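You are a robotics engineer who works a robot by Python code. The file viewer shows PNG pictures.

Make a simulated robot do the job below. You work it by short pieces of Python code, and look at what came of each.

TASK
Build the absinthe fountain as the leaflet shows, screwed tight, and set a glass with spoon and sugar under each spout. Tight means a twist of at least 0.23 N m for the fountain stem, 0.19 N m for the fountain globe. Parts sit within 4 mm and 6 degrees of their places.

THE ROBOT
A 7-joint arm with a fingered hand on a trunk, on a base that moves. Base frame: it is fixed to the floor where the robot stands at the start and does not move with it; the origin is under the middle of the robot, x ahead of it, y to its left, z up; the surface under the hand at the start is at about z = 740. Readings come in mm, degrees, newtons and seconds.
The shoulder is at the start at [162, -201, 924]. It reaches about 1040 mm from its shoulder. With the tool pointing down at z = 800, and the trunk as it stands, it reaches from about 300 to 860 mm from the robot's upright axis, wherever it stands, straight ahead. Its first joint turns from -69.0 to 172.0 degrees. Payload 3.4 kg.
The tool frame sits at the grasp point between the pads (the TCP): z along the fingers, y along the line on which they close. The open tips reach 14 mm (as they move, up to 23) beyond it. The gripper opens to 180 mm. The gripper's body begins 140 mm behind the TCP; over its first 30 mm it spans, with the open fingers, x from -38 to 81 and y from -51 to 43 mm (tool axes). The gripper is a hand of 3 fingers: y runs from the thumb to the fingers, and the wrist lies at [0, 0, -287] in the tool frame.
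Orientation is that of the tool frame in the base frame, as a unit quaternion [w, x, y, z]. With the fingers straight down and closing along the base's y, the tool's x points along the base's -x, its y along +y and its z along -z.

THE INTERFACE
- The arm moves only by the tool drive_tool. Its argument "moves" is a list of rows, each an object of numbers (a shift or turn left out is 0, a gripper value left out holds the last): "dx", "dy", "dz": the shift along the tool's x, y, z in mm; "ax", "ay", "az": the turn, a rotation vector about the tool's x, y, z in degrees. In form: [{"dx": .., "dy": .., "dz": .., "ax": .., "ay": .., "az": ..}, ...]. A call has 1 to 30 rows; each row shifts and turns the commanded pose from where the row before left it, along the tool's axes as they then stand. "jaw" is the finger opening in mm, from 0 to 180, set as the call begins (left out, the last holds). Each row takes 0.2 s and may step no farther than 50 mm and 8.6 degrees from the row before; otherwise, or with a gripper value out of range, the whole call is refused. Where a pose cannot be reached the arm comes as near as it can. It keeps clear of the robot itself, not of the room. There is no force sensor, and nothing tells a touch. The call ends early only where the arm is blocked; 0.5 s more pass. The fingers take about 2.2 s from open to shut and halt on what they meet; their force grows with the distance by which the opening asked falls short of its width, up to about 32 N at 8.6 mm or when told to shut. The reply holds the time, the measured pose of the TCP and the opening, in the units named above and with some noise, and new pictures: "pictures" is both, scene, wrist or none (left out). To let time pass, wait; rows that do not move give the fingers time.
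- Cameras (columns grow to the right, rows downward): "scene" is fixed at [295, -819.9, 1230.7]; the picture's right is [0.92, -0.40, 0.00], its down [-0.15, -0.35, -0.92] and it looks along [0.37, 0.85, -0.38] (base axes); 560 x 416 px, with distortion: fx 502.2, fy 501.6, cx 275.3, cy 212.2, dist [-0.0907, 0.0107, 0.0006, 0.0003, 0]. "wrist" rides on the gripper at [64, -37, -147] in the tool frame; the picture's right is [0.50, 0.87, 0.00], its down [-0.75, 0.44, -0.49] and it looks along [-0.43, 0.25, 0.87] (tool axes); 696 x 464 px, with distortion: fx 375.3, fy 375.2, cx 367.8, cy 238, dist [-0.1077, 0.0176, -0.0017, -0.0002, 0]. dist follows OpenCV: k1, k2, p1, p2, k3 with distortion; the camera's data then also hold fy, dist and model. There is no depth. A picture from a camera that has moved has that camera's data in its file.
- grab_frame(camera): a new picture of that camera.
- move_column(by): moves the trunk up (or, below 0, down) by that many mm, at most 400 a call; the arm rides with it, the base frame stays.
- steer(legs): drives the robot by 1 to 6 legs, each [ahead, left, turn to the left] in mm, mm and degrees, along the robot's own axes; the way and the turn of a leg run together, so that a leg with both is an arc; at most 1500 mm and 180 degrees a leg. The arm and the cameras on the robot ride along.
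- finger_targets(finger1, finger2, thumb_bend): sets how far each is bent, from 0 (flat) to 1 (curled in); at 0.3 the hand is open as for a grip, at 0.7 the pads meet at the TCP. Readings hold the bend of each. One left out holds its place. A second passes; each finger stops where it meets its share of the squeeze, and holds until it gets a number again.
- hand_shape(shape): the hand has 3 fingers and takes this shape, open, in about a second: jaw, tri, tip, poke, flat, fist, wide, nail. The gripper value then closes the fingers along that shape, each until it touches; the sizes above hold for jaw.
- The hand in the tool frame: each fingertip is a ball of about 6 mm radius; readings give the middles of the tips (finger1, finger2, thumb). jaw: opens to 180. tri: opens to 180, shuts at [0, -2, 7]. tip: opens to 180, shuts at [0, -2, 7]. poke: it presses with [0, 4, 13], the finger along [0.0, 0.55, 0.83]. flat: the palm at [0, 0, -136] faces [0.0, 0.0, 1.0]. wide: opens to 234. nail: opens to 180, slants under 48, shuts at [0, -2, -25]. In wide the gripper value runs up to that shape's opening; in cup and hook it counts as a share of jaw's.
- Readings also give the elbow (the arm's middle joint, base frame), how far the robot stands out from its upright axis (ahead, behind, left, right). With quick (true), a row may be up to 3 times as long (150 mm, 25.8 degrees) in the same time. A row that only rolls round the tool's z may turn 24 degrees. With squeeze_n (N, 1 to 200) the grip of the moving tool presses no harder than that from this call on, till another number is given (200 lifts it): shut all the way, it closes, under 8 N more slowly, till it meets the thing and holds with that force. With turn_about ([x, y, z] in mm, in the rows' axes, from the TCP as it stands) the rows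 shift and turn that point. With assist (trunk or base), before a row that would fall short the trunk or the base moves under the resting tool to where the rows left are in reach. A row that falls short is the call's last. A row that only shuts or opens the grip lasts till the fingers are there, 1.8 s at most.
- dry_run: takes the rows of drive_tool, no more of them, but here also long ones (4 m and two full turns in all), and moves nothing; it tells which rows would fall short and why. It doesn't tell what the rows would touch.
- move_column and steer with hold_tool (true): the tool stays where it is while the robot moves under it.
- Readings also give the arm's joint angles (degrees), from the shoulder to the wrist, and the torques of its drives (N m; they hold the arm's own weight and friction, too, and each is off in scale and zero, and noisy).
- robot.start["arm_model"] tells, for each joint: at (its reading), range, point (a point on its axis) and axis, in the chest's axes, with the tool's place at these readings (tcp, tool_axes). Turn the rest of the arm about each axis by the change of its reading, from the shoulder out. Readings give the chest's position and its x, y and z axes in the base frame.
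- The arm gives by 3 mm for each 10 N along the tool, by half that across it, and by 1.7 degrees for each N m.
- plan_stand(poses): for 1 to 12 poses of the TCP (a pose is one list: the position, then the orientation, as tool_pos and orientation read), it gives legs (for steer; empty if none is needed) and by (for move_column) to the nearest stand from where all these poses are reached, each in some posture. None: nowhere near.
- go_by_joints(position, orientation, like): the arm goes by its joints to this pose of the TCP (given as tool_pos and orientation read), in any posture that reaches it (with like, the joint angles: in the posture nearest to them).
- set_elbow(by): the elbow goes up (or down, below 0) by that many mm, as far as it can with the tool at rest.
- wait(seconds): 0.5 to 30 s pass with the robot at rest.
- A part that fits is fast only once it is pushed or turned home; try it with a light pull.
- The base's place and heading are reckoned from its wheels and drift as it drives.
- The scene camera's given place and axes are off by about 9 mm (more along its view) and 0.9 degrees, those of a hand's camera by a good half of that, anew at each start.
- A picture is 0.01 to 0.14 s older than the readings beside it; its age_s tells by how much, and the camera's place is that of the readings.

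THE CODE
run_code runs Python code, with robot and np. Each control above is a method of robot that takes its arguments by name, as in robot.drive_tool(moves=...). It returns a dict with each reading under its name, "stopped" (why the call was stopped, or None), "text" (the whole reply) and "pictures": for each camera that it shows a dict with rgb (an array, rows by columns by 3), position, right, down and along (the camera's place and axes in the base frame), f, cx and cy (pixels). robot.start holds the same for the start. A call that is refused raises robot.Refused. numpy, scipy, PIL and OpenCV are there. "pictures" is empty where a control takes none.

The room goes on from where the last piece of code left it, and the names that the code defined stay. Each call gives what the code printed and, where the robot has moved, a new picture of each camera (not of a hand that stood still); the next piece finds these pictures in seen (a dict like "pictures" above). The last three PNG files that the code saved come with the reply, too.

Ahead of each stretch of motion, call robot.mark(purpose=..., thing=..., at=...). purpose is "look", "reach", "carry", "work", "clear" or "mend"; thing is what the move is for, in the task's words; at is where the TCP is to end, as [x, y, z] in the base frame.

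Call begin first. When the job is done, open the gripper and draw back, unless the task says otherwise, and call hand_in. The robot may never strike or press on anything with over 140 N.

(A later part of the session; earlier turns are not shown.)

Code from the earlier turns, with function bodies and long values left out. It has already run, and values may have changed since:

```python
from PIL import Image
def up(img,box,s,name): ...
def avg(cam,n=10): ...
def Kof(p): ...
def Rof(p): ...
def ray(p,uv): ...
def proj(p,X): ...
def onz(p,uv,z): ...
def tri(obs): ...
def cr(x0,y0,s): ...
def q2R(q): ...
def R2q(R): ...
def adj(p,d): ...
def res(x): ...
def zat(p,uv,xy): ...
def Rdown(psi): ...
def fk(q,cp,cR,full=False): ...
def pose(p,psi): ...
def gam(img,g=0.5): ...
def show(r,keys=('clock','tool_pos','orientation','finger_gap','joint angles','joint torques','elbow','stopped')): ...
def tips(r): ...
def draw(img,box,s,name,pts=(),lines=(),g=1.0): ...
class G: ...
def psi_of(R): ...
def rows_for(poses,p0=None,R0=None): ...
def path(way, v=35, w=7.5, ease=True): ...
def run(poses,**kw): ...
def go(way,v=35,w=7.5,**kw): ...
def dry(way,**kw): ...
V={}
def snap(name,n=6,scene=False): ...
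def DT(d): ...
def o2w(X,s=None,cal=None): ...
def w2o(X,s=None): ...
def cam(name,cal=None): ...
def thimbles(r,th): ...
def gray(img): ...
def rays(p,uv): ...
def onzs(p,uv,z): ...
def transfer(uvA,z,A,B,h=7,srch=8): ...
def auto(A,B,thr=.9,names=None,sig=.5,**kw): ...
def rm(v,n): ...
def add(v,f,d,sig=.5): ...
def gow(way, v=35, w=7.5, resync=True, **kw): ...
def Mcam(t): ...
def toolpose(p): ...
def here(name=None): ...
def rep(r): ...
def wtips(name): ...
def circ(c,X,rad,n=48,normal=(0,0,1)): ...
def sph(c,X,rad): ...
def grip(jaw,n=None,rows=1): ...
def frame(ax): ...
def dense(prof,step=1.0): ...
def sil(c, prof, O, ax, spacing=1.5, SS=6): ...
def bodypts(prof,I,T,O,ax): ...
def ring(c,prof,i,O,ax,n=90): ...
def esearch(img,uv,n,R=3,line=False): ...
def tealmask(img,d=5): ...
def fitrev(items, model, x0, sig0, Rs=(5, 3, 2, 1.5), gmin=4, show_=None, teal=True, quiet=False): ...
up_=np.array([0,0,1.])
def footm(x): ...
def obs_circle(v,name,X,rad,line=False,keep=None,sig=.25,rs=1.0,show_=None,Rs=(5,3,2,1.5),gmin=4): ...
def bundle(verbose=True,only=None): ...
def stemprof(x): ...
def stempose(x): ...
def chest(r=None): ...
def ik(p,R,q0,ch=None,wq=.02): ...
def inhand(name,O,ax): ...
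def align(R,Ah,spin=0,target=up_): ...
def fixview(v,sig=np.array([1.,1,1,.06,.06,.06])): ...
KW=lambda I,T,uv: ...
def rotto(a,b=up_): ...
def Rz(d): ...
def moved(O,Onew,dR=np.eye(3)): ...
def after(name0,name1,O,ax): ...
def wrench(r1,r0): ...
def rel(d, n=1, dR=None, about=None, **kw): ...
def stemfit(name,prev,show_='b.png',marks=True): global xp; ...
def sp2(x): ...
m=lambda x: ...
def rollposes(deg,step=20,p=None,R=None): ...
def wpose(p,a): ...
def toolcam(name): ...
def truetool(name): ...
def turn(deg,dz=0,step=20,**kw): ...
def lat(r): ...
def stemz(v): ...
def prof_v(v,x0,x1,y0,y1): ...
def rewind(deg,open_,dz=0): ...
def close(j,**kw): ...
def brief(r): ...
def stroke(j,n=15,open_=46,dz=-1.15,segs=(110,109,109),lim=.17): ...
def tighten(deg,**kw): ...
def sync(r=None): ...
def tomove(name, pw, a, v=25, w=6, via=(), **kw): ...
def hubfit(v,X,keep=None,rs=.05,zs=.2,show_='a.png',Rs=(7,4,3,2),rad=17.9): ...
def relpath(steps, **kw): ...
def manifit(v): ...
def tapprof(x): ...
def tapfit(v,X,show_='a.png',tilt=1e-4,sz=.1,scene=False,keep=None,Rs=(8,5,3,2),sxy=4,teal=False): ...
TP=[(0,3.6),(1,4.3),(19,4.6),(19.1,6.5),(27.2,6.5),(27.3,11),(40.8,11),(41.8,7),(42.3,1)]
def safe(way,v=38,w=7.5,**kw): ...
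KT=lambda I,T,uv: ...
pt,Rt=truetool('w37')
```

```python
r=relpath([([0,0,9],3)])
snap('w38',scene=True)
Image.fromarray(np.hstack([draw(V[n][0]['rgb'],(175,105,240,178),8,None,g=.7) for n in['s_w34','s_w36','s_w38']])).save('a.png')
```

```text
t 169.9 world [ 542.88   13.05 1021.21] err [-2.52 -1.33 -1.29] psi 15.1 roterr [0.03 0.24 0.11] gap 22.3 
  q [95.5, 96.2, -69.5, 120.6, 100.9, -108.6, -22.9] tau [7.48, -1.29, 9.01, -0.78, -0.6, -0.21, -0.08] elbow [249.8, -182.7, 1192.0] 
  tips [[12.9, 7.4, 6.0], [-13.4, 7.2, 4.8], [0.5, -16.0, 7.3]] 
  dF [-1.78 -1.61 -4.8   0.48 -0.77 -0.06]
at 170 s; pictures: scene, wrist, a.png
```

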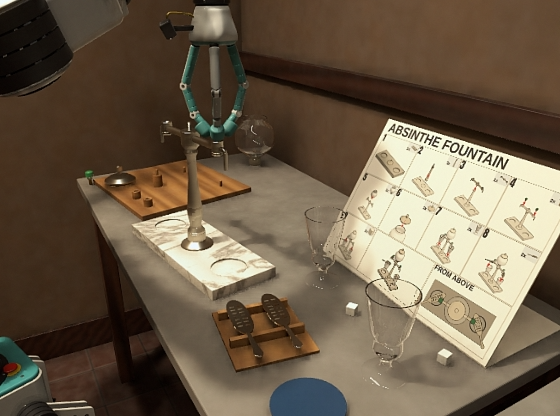

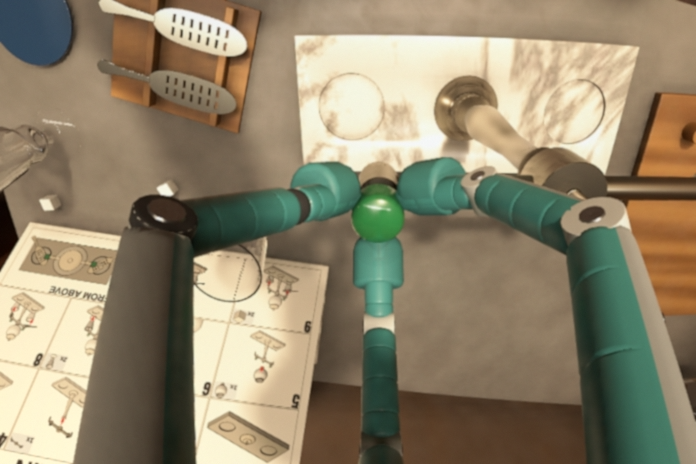

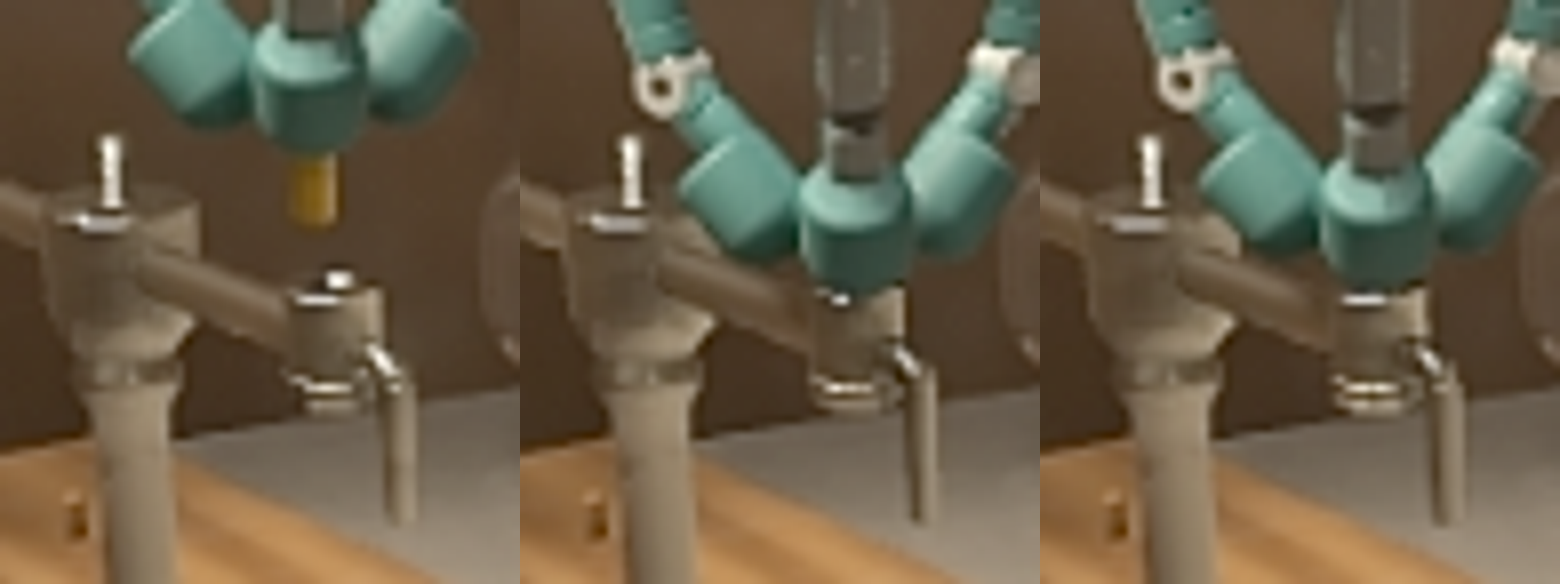

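```python
r=relpath([([0,0,-3.5],1)])
robot.mark(purpose='clear',thing='tap key',at=[543,14,1060])
r=close(56,squeeze_n=200);brief(r)
r=relpath([([0,0,36],3)])
snap('w39',n=8,scene=True)
draw(V['s_w39'][0]['rgb'],(155,105,240,178),13,'a.png',g=.7)
draw(V['w39'][0]['rgb'],(320,130,440,240),7,'b.png',g=.8);
```

```text
t 170.4 world [ 543.93   13.43 1018.58] err [-1.48 -0.96 -0.42] psi 15.1 roterr [0.19 0.18 0.11] gap 22.3 
  q [95.2, 96.3, -69.7, 120.8, 100.7, -108.2, -22.9] tau [6.38, -0.22, 8.03, -0.08, -0.8, 0.09, -0.1] elbow [253.4, -183.6, 1197.5] 
  tips [[12.9, 7.4, 6.0], [-13.4, 7.2, 4.8], [0.5, -16.0, 7.3]] 
  dF [ 2.97  0.83  5.41 -0.15  1.44 -0.02]
t 171.8 q7 -22.9 tau7 -0.01 gap 56.4 rad [33.5 33.5 34.1] lat [-0.2 -0.2  0.3] tipz [7.4 6.8 7. ] pos [543.0, 12.1, 1019.5] 
t 173.0 world [ 543.77   14.02 1055.24] err [-1.63 -0.37  0.24] psi 15.1 roterr [0.08 0.19 0.11] gap 56.3 
  q [97.1, 94.2, -65.6, 118.6, 103.2, -113.8, -22.0] tau [7.89, -1.86, 8.18, -0.87, -0.57, -0.21, -0.08] elbow [263.6, -178.0, 1200.1] 
  tips [[29.1, 16.6, 7.4], [-30.2, 16.5, 6.8], [0.3, -34.1, 7.0]] 
  dF [-3.4  -1.08 -2.83  0.3  -1.29 -0.07]
at 173 s; pictures: scene, wrist, a.png, b.png
```

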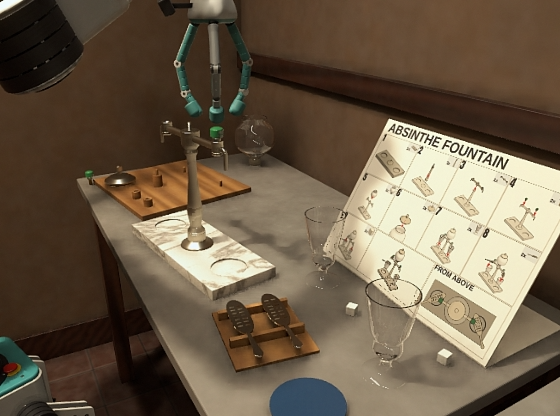

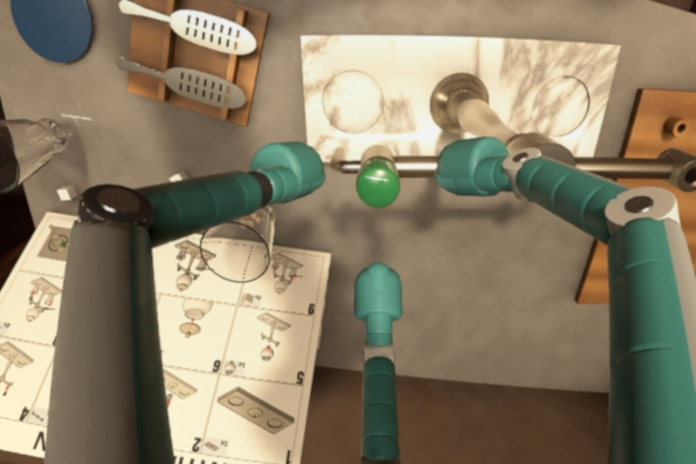

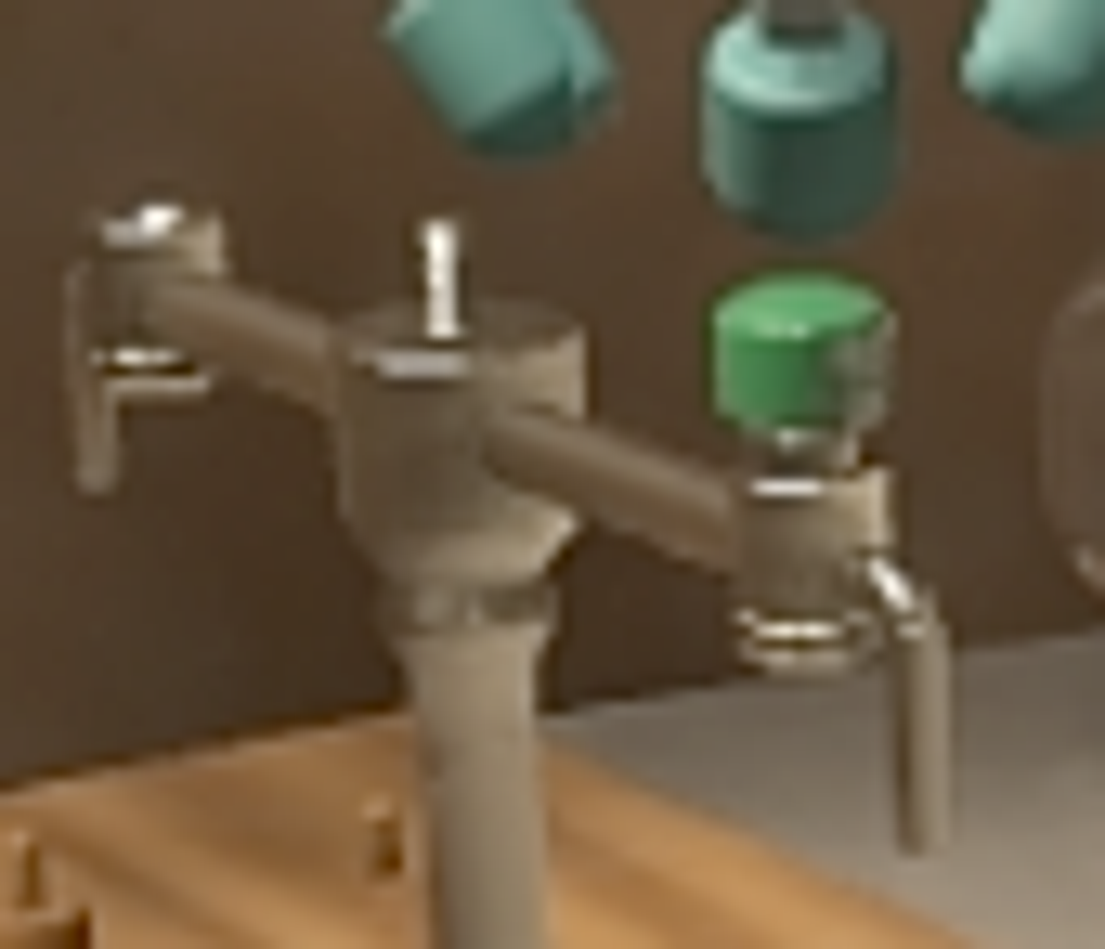

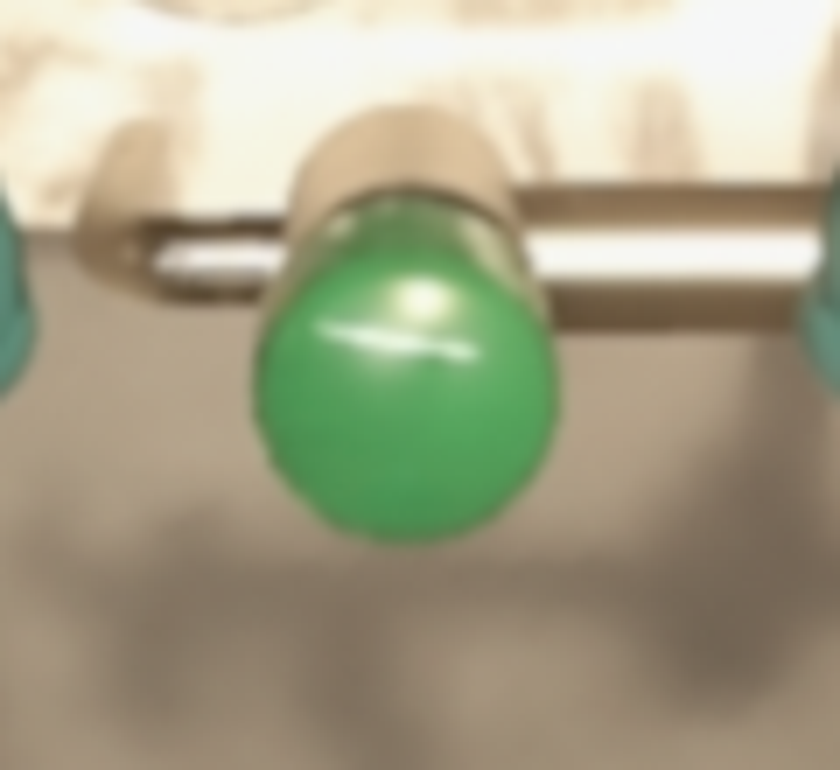

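```python
ZT=739.3
xb=fitrev([(v,'sil',lambda I,T,uv:I>3.5) for v in['w3','w1','w2','w0','s0']],lambda x:(TP,x[:3],up_),[342.8,636.8,ZT],np.array([3,3,2]),show_='a.png',teal=False,Rs=(3,2,1.5))
TB=xb[:3]
robot.mark(purpose='reach',thing='tap key',at=[343,637,780])
way=[((505,90,1062),15),((430,280,1050),15),((355,590,930),15),((TB[0],TB[1],825),15)]
r=safe(way,v=40)
if r:
    snap('w40',scene=True);c=cam('w40');x=tapfit('w40',[TB[0],TB[1],ZT],show_='b.png')
```

```text
fit [343.06 637.09 735.43] +- [0.18 0.37 0.35] rms px 0.48 [23, 22, 22, 25, 15]
t 177.3 world [345.23 640.33 825.61] err [2.19 3.23 0.61] psi 15.1 roterr [-0.07 -0.23  0.14] gap 56.3 
  q [86.5, 11.4, -93.2, 109.8, 80.6, -88.5, 49.7] tau [21.68, -0.98, 9.19, 2.07, -0.81, -0.01, -0.06] elbow [462.4, 293.6, 1132.7] 
  tips [[30.7, 17.0, 7.0], [-30.2, 16.5, 6.8], [0.3, -34.1, 7.0]] 
fit [343.38 636.76 739.27  -0.    -0.  ] +- [0.08 0.08 0.11 0.   0.  ] rms px 0.56 [82]
tool [345.23 640.33 825.61] knob - tool [ -1.85  -3.57 -52.34] tilt [-0. -0.]
at 177 s; pictures: scene, wrist, a.png, b.png
```

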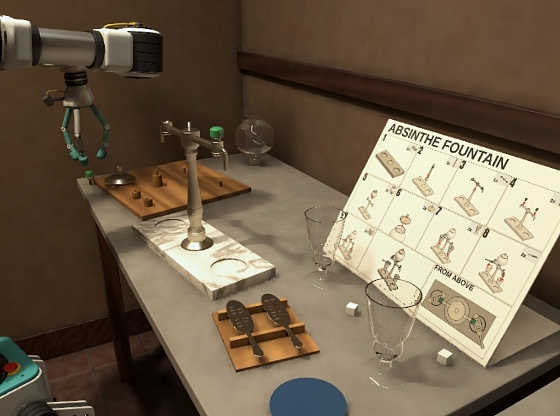

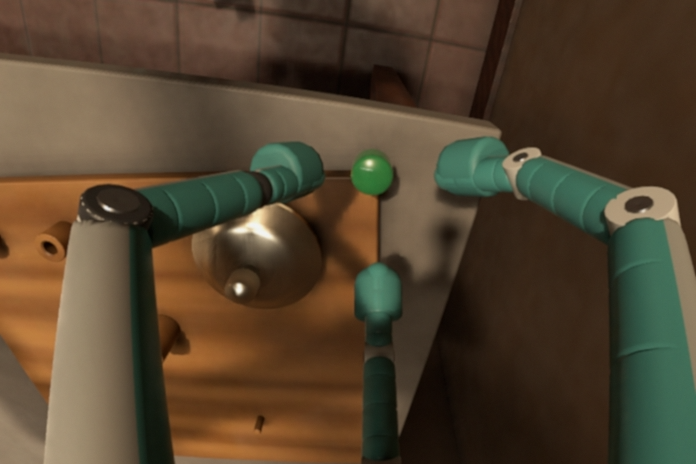

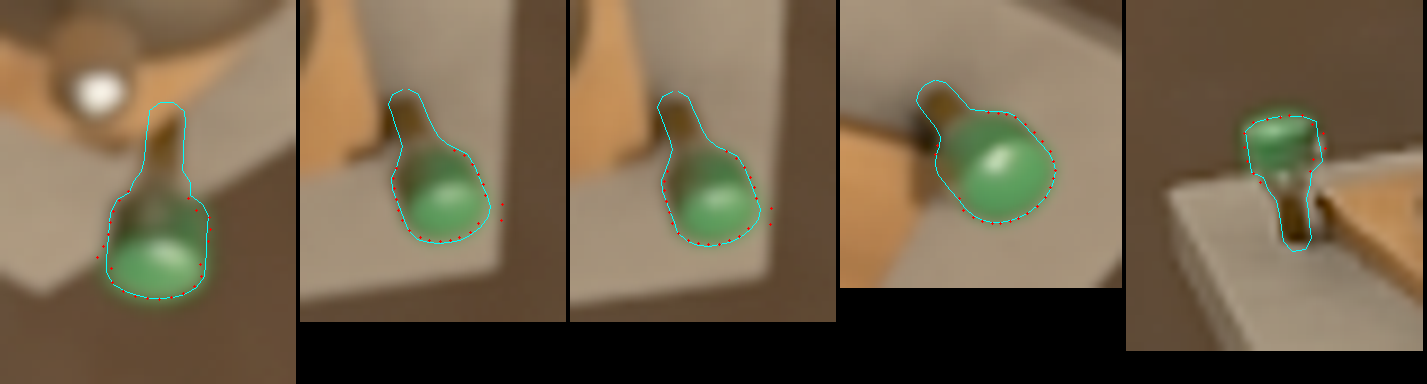

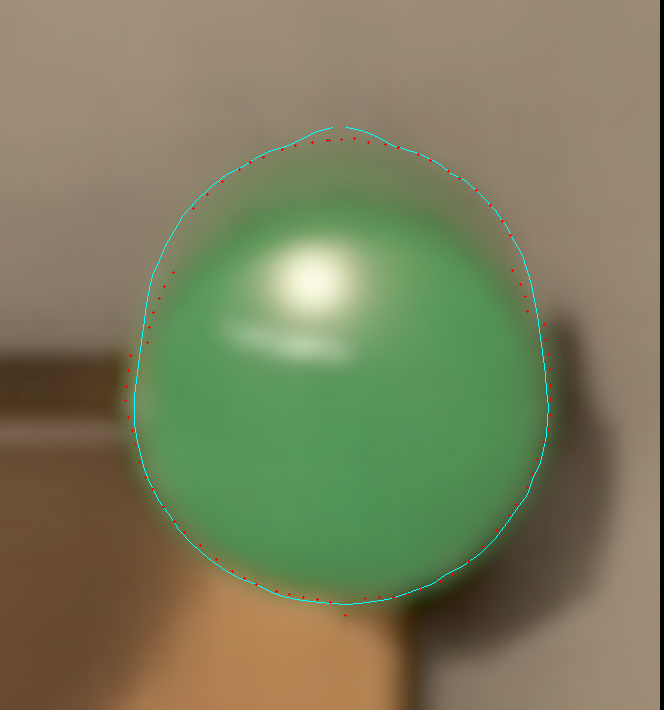

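```python
r=relpath([([-1.1,-3.4,-24],2),([0,0,-17],2),([0,0,-6.5],1)],jaw=46)
snap('w41',scene=True);pt,Rt=truetool('w41')
x=tapfit('w41',pt+[0,0,-41],sz=3)
print(tri([(cam('w40'),proj(cam('w40'),np.array([343.38,636.76,739.27+38]))[0]),(cam('w41'),proj(cam('w41'),x[:3]+[0,0,38])[0]),(cam('s0'),proj(cam('s0'),TB+[0,0,38])[0])]))
```

```text
t 178.9 world [342.71 635.18 775.7 ] err [ 0.76  1.48 -1.8 ] psi 15.2 roterr [-0.17 -0.17  0.23] gap 45.7 
  q [82.4, 11.9, -96.7, 109.0, 75.3, -85.5, 49.4] tau [22.08, -0.87, 9.26, 2.06, -0.81, -0.02, -0.19] elbow [457.1, 286.3, 1101.9] 
  tips [[24.0, 14.0, 6.5], [-24.9, 13.9, 7.8], [0.6, -29.1, 6.8]] 
  dF [-0.51  0.1  -0.45  0.   -0.17 -0.13]
fit [343.24 637.29 736.97  -0.    -0.  ] +- [0.22 0.08 0.43 0.   0.  ] rms px 0.69 [113]
tool [342.71 635.18 775.7 ] knob - tool [ 0.53  2.11 -4.73] tilt [-0. -0.]
(array([343.81, 637.24, 773.68]), [0.8, 0.2, 0.8])
at 179 s; pictures: scene, wrist, a.png
```

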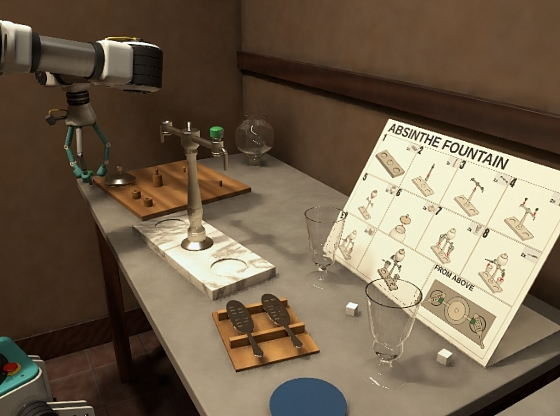

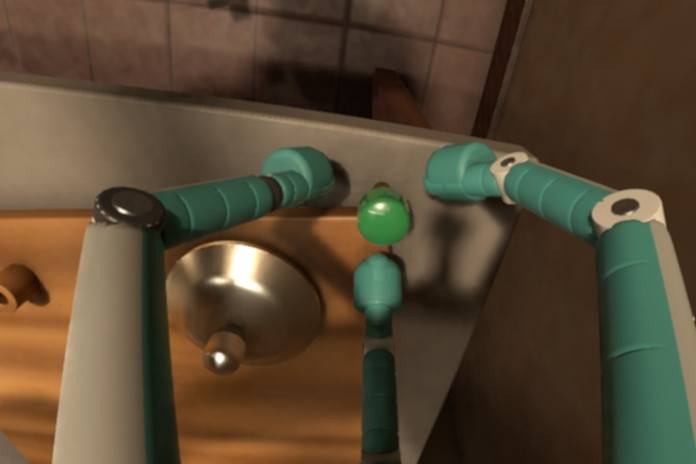

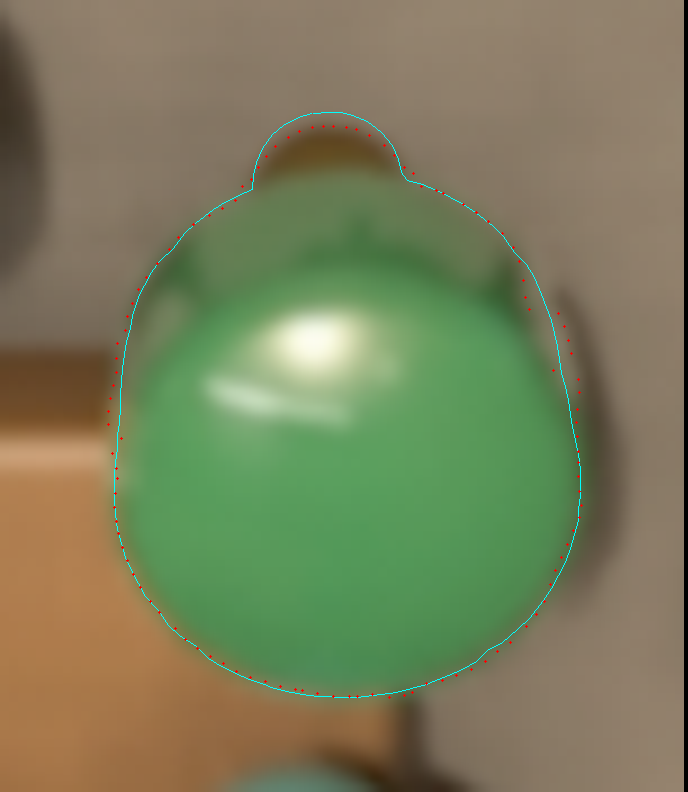

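```python
r=relpath([([.6,1.8,1.5],1)],jaw=36)
r=close(10,squeeze_n=6);brief(r)
snap('w42');pt,Rt=truetool('w42');x=tapfit('w42',pt+[0,0,-40.5],sz=1,tilt=.03,keep=lambda I,T,uv:(uv[:,1]<184)|(uv[:,1]>212),show_=None,Rs=(4,3,2))
assert 18<r['finger_gap']<25
robot.mark(purpose='carry',thing='tap key',at=[494,197,1020])
VL=np.array([493.6,196.6,997])
way=[((343.5,637,815),15),((375,540,960),15),((455,290,1056),15),(VL+[0,0,54],15)]
r=safe(way,v=38)
if r:
    snap('w43',scene=True);c=cam('w43');pt,Rt=truetool('w43')
    draw(c['rgb'],(320,130,440,260),6,'a.png',pts=proj(c,[VL]),g=.8);
    draw(V['s_w43'][0]['rgb'],(135,85,235,175),10,'b.png',g=.7);
```

```text
t 179.7 world [344.15 636.14 776.66] err [ 1.59  0.63 -2.34] psi 15.2 roterr [-0.13 -0.24  0.24] gap 34.2 
  q [82.5, 11.8, -96.6, 108.7, 75.5, -85.6, 49.2] tau [22.14, -1.93, 8.74, 2.14, -0.69, 0.0, -0.08] elbow [458.1, 286.2, 1102.0] 
  tips [[19.2, 10.9, 6.4], [-18.8, 10.9, 6.4], [0.1, -23.0, 7.3]] 
  dF [ 1.28 -1.8   0.82  0.54  0.32  0.11]
t 180.7 q7 49.2 tau7 -0.06 gap 22.5 rad [15.2 14.5 15.8] lat [-0.3  1.1  0.6] tipz [7.  6.6 5.8] pos [346.1, 636.5, 777.7] 
fit [343.35 634.87 738.8   -0.02  -0.04] +- [0.41 0.13 0.72 0.01 0.01] rms px 0.36 [67]
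tool [344.05 636.06 776.56] knob - tool [-0.7  -1.18 -3.76] tilt [-1.19 -2.37]
t 184.5 world [ 493.97  198.86 1052.34] err [0.39 2.25 1.34] psi 14.6 roterr [ 0.21  0.11 -0.43] gap 22.0 
  q [99.1, 77.1, -68.5, 131.8, 109.0, -109.0, 8.4] tau [11.63, -2.14, 7.19, -1.47, -0.79, -0.09, 0.04] elbow [356.6, -116.3, 1217.8] 
  tips [[13.3, 7.3, 7.0], [-13.1, 6.3, 6.6], [0.6, -15.8, 5.8]]
at 184 s; pictures: scene, wrist, a.png, b.png
```

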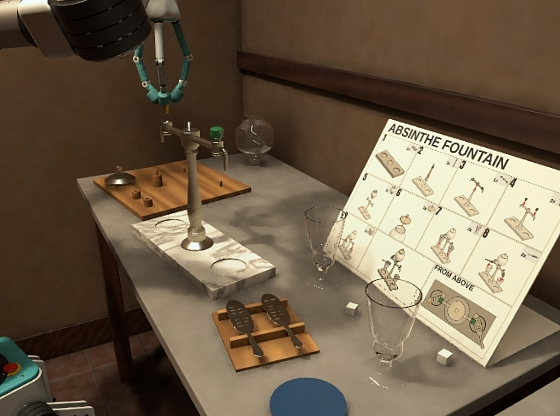

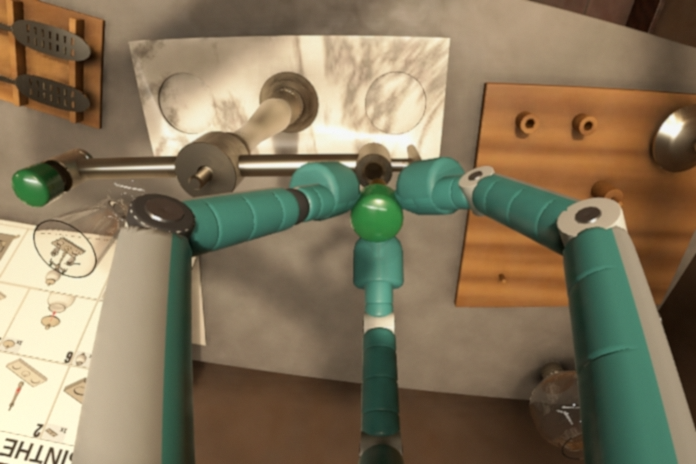

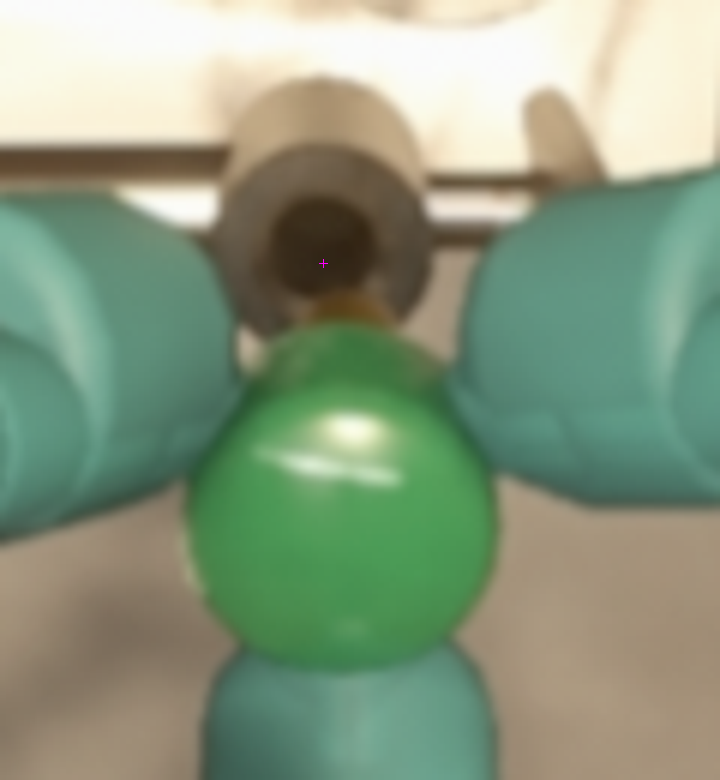

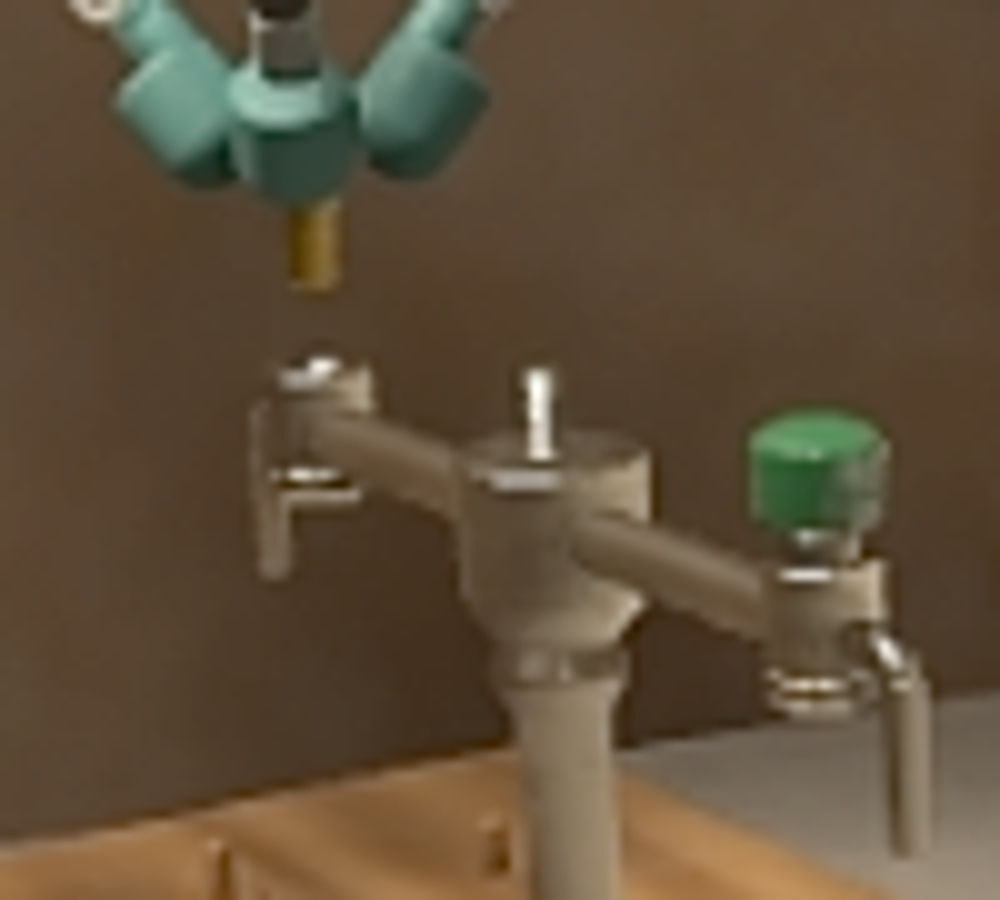

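```python
obs_circle('w43','foot',G.L['foot'],33.8,keep=lambda I,T,uv:(uv[:,1]<105)|(uv[:,0]>295),rs=.1)
obs_circle('w43','recL',G.L['recL'],34.1,line=True,rs=.1,sig=.5,gmin=2)
obs_circle('w43','recR',G.L['recR'],34.1,line=True,rs=.1,sig=.5,gmin=2)
fixview('w43');pt,Rt=truetool('w43')
xv=fitrev([('w43',0,lambda I,T,uv:(uv[:,1]<178))],lambda x:([(0,x[3]),(1,x[3])],x[:3],up_),[*VL,10.2],np.array([4,4,.3,.2]),Rs=(5,3,2),show_='a.png',teal=False)
x=tapfit('w43',pt+[-.3,-1,-39.5],sz=.7,tilt=.05,keep=lambda I,T,uv:(uv[:,1]<184)|(uv[:,1]>212),show_='b.png',Rs=(3,2,1.5))
print('pin tip',x[:3]-34*np.r_[x[3:],0],'valve',xv)
cs=cam('s_w43');s10=cr(135,85,10)
print('scene pin',zat(cs,s10(315,285),x[:2]),'valve',zat(cs,s10(322,368),xv[:2]))
```

```text
w43 foot [516.55 104.2   33.78]
w43 recL [486.32 221.12  33.96]
w43 recR [546.71 -12.09  34.02]
w43 view fix [ 0.31  1.24  1.14 -0.03  0.01  0.  ] res [ 0.4 -0.1 -0.8  0.6  0.1  0.1]
fit [494.13 196.97 997.01  10.42] +- [0.15 0.07 0.3  0.09] rms px 0.45 [53]
fit [ 495.52  198.86 1012.91    0.     -0.  ] +- [0.4  0.14 0.73 0.01 0.01] rms px 0.49 [69]
tool [ 495.54  199.64 1052.  ] knob - tool [-0.02 -0.78 -5.09] tilt [ 0.19 -0.16]
pin tip [ 495.41  198.95 1012.91] valve [494.13 196.97 997.01  10.42]
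scene pin [ 495.02  198.96 1013.54] valve [494.68 196.87 996.97]
at 184 s; pictures: a.png, b.png
```

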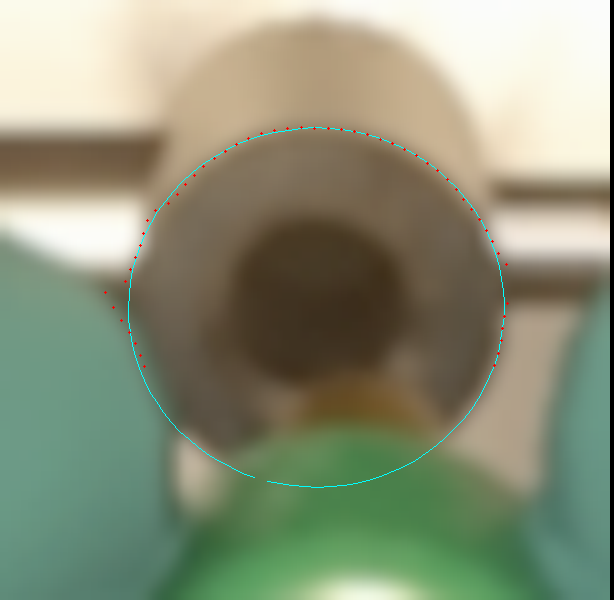

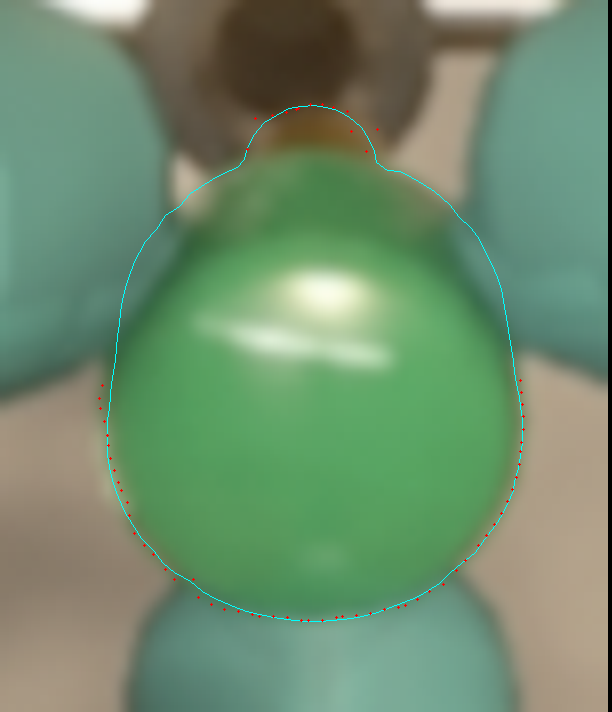

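```python
r=relpath([([-.8,-2.6,-8],2),([0,0,-4],1),([0,0,-11],4)])
snap('w44',scene=True)
Image.fromarray(np.hstack([draw(V[n][0]['rgb'],(145,90,200,150),10,None,g=.7) for n in['s_w43','s_w44']])).save('a.png')
draw(V['w44'][0]['rgb'],(335,145,425,250),6,'b.png',g=.7);
```

```text
t 186.2 world [ 493.56  195.9  1028.31] err [0.78 1.9  0.31] psi 14.6 roterr [ 0.32 -0.11 -0.38] gap 21.9 
  q [96.4, 78.7, -69.7, 133.6, 106.2, -106.4, 7.7] tau [11.23, -0.33, 7.44, -1.42, -0.94, -0.2, -0.08] elbow [345.2, -120.0, 1213.6] 
  tips [[13.3, 7.3, 7.0], [-13.1, 6.3, 6.6], [0.6, -15.8, 5.8]] 
  dF [ 1.38  4.37  1.41 -1.12  0.57 -0.12]
at 186 s; pictures: scene, wrist, a.png, b.png
```

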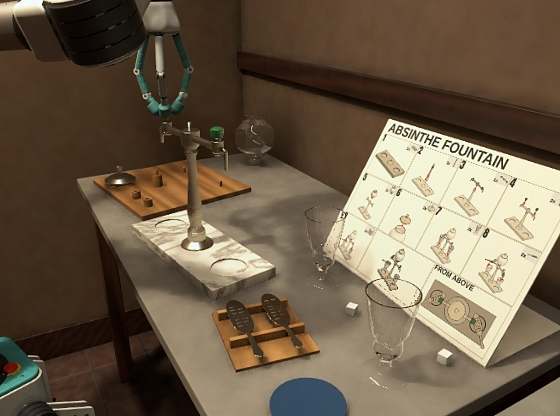

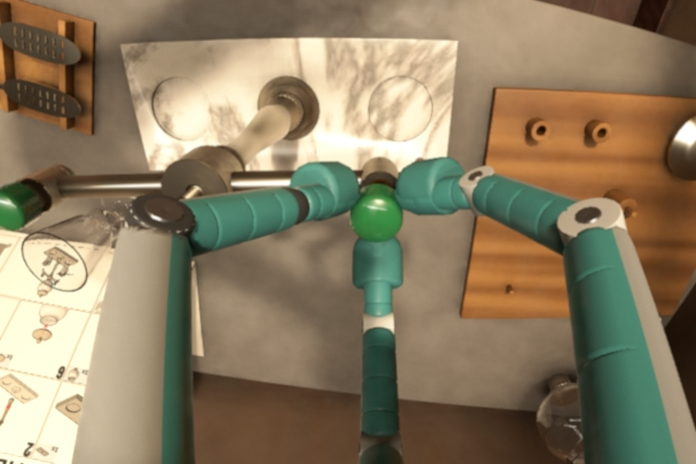

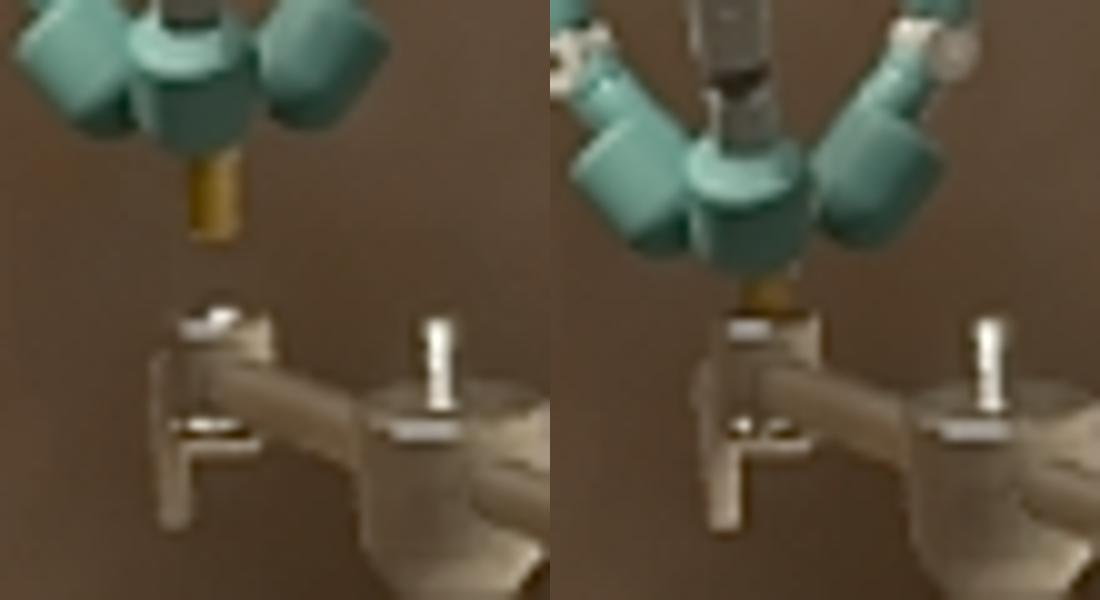

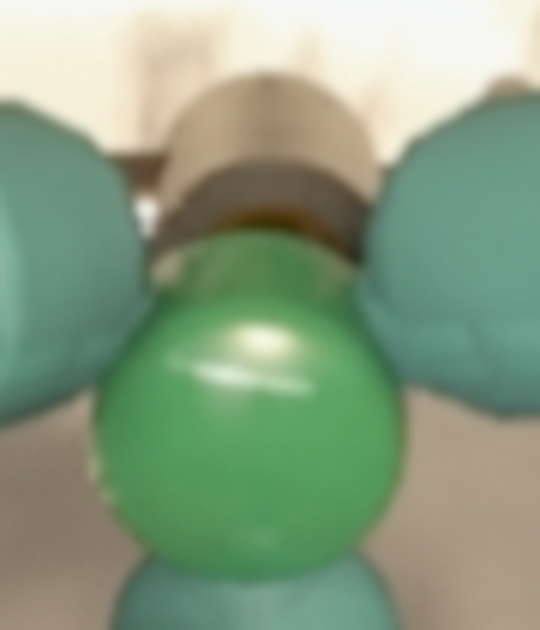

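```python
r=relpath([([0,.4,-12.5],4)])
V['s_t']=(avg('scene',6),G.stand,G.r)
robot.mark(purpose='clear',thing='tap key',at=[494,197,1055])
r=close(56,squeeze_n=200);brief(r)
r=relpath([([0,0,40],3)])
snap('w45',n=8,scene=True)
Image.fromarray(np.hstack([draw(V[n][0]['rgb'],(150,100,235,178),9,None,g=.7) for n in['s_t','s_w45']])).save('a.png')
```

```text
t 187.3 world [ 493.94  195.29 1016.34] err [1.15 0.88 0.84] psi 14.6 roterr [ 0.25 -0.   -0.42] gap 21.9 
  q [94.9, 79.4, -70.3, 134.3, 104.5, -104.8, 7.1] tau [9.81, 0.46, 6.84, -1.07, -1.11, -0.8, -0.15] elbow [341.9, -121.2, 1209.8] 
  tips [[13.3, 8.5, 7.1], [-12.4, 7.6, 7.6], [0.6, -15.8, 5.8]] 
  dF [ 0.68  2.2   2.72  0.01  0.44 -0.07]
t 188.7 q7 7.1 tau7 -0.04 gap 54.7 rad [33.4 34.2 34.9] lat [-0.1  0.4 -0.7] tipz [6.9 6.5 7.5] pos [493.3, 194.4, 1016.0] 
t 189.9 world [ 494.02  195.69 1054.79] err [ 1.23  1.28 -0.71] psi 14.6 roterr [ 0.19 -0.01 -0.38] gap 55.4 
  q [97.5, 77.1, -64.8, 131.6, 110.0, -110.7, 8.7] tau [12.62, -1.44, 7.64, -1.22, -0.56, -0.15, -0.09] elbow [356.0, -114.3, 1212.2] 
  tips [[29.0, 16.6, 6.9], [-29.8, 16.8, 6.5], [-0.7, -34.9, 7.5]] 
  dF [-0.75 -1.01 -2.82  0.34 -0.5  -0.05]
at 190 s; pictures: scene, wrist, a.png
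```

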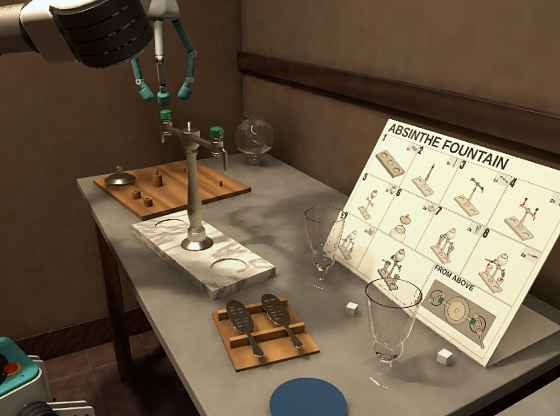

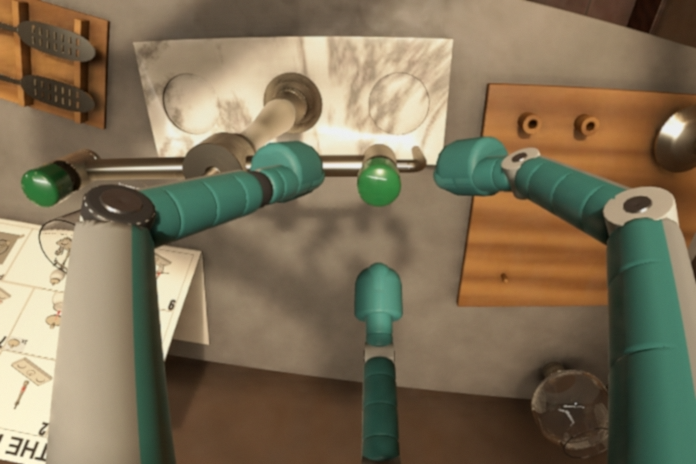

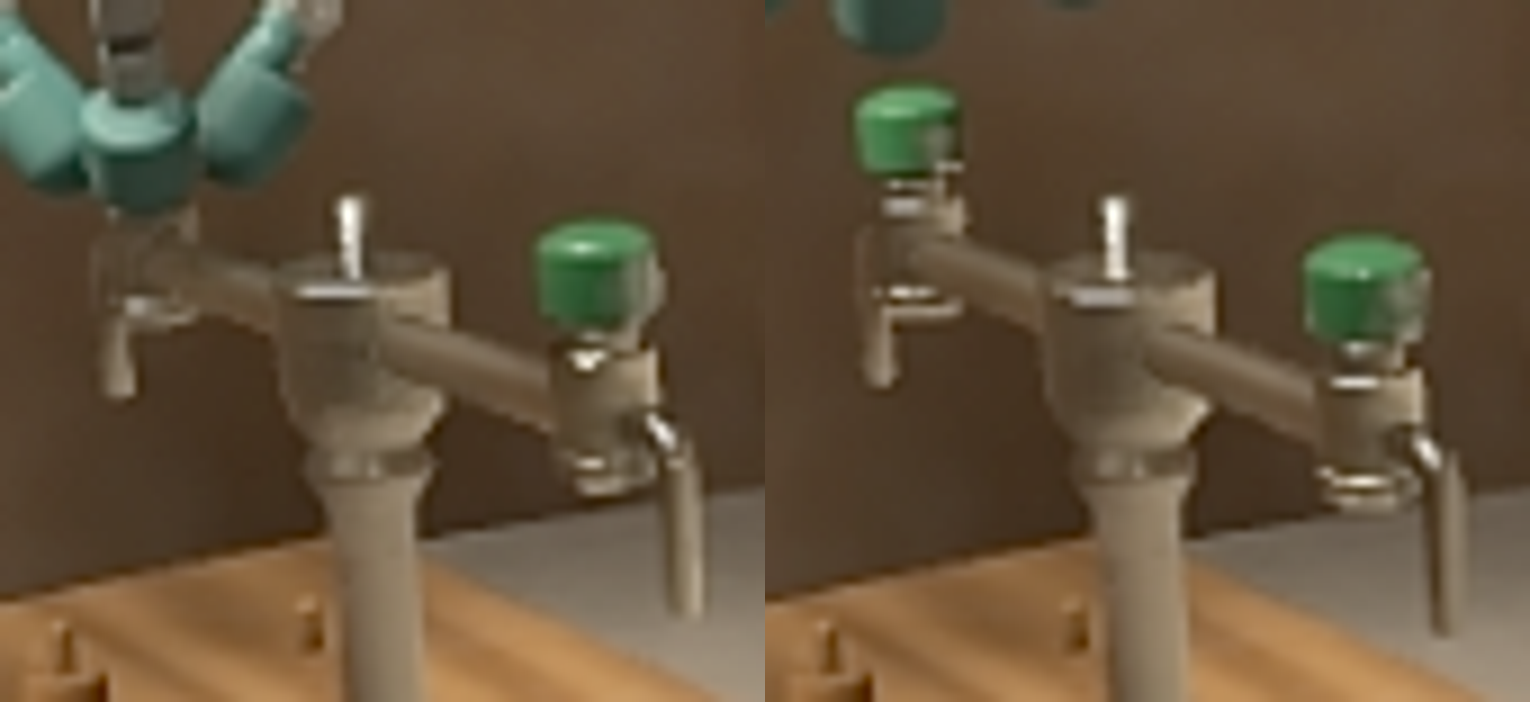

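```python
obs_circle('w45','foot',G.L['foot'],33.8,keep=lambda I,T,uv:(uv[:,1]<105)|(uv[:,0]>299),rs=.1)
obs_circle('w45','recL',G.L['recL'],34.1,line=True,rs=.1,sig=.5,gmin=2)
obs_circle('w45','recR',G.L['recR'],34.1,line=True,rs=.1,sig=.5,gmin=2)
fixview('w45')
ims=[draw(V['w45'][0]['rgb'],(520,350,630,464),7,None,g=.6),draw(V['w13'][0]['rgb'],(580,225,690,339),7,None,g=.6)]
Image.fromarray(np.hstack(ims)).save('a.png')
ims=[draw(V['w2'][0]['rgb'],(175,345,285,459),7,None,g=.6),draw(V['s_w45'][0]['rgb'],(227,110,282,167),14,None,g=.6)]
Image.fromarray(np.hstack(ims)).save('b.png')
```

```text
w45 foot [517.19 105.04  33.75]
w45 recL [486.91 222.    33.96]
w45 recR [547.17 -11.21  34.03]
w45 view fix [-0.17  0.65  0.69 -0.02 -0.   -0.  ] res [ 0.3 -0.2 -1.   0.6  0.1  0.3]
at 190 s; pictures: a.png, b.png
```

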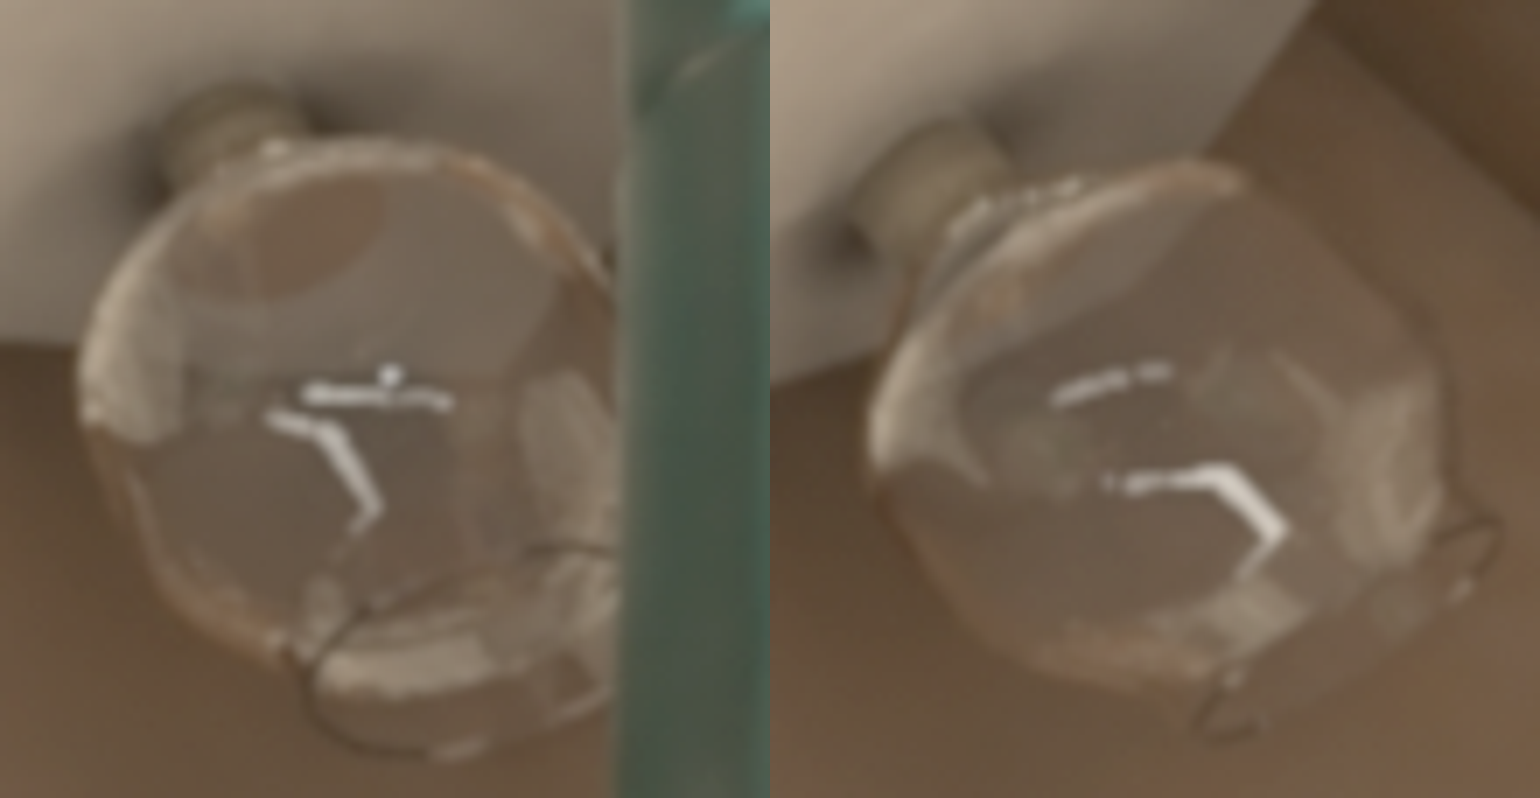

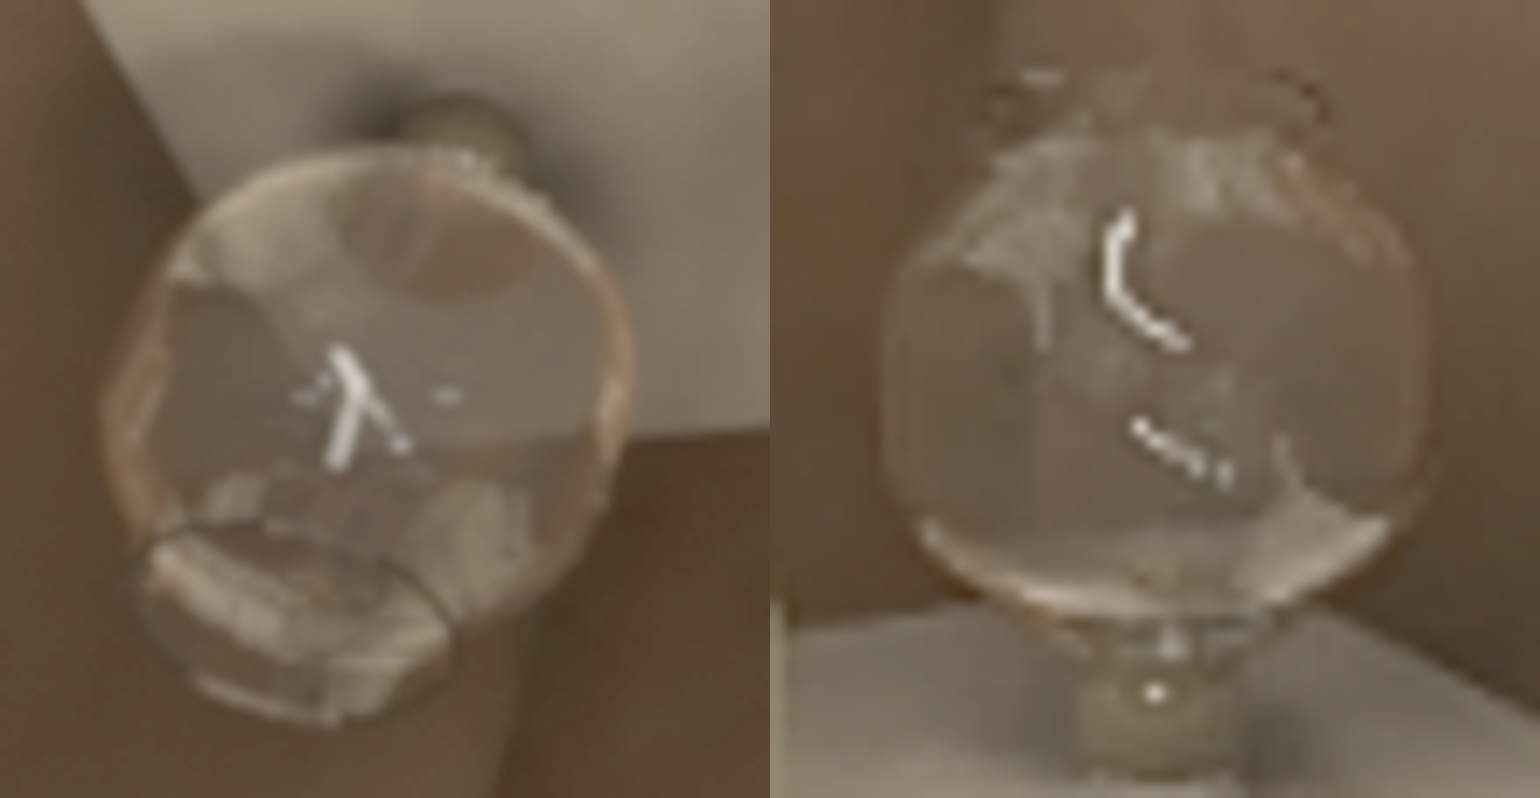

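```python
ZT=737.5
g0=tri([(cam('w45'),cr(520,350,7)(360,410)),(cam('w13'),cr(580,225,7)(1160-770,425)),(cam('w2'),cr(175,345,7)(368,405)),(cam('s0'),cr(227,110,14)(1155-770,385))]);print(g0)
def gprof(x): return [(0,x[0]),(x[1],x[0]),(x[2],x[3]),(x[4],x[5]),(x[6],x[5]),(x[7],x[8]),(x[9],x[10])]
xg=fitrev([('w45','sil',lambda I,T,uv:uv[:,0]<604),('w13','sil',None),('w2','sil',None),('w1','sil',None),('s_w45','sil',None),('w45',(6,),lambda I,T,uv:uv[:,0]<604),('w2',(6,),None),('w1',(6,),None)],lambda x:(gprof(x[2:]),[x[0],x[1],ZT],up_),[*g0[0][:2],18,22,38,37,62,61,112,141,37,152,37],np.r_[4,4,1,3,4,4,5,3,5,5,3,4,3],show_='a.png',gmin=1.2,Rs=(4,3,2,2))
GP=gprof(xg[2:]);print(np.array(GP));GL=np.array([xg[0],xg[1],ZT])
```

```text
(array([847.  , 628.33, 825.42]), [1.4, 1.6, 1.3, 1.7])
fit [846.38 628.49  17.58  28.84  53.14  52.22  64.43  60.11 110.9  136.07  32.19 151.85  39.32] +- [0.2  0.29 0.25 1.33 1.35 1.31 0.53 0.18 0.54 0.93 0.71 0.21 0.16] rms px 0.62 [135, 172, 160, 154, 94, 62, 90, 84]
[[  0.    17.58]
 [ 28.84  17.58]
 [ 53.14  52.22]
 [ 64.43  60.11]
 [110.9   60.11]
 [136.07  32.19]
 [151.85  39.32]]
at 190 s; pictures: a.png
```

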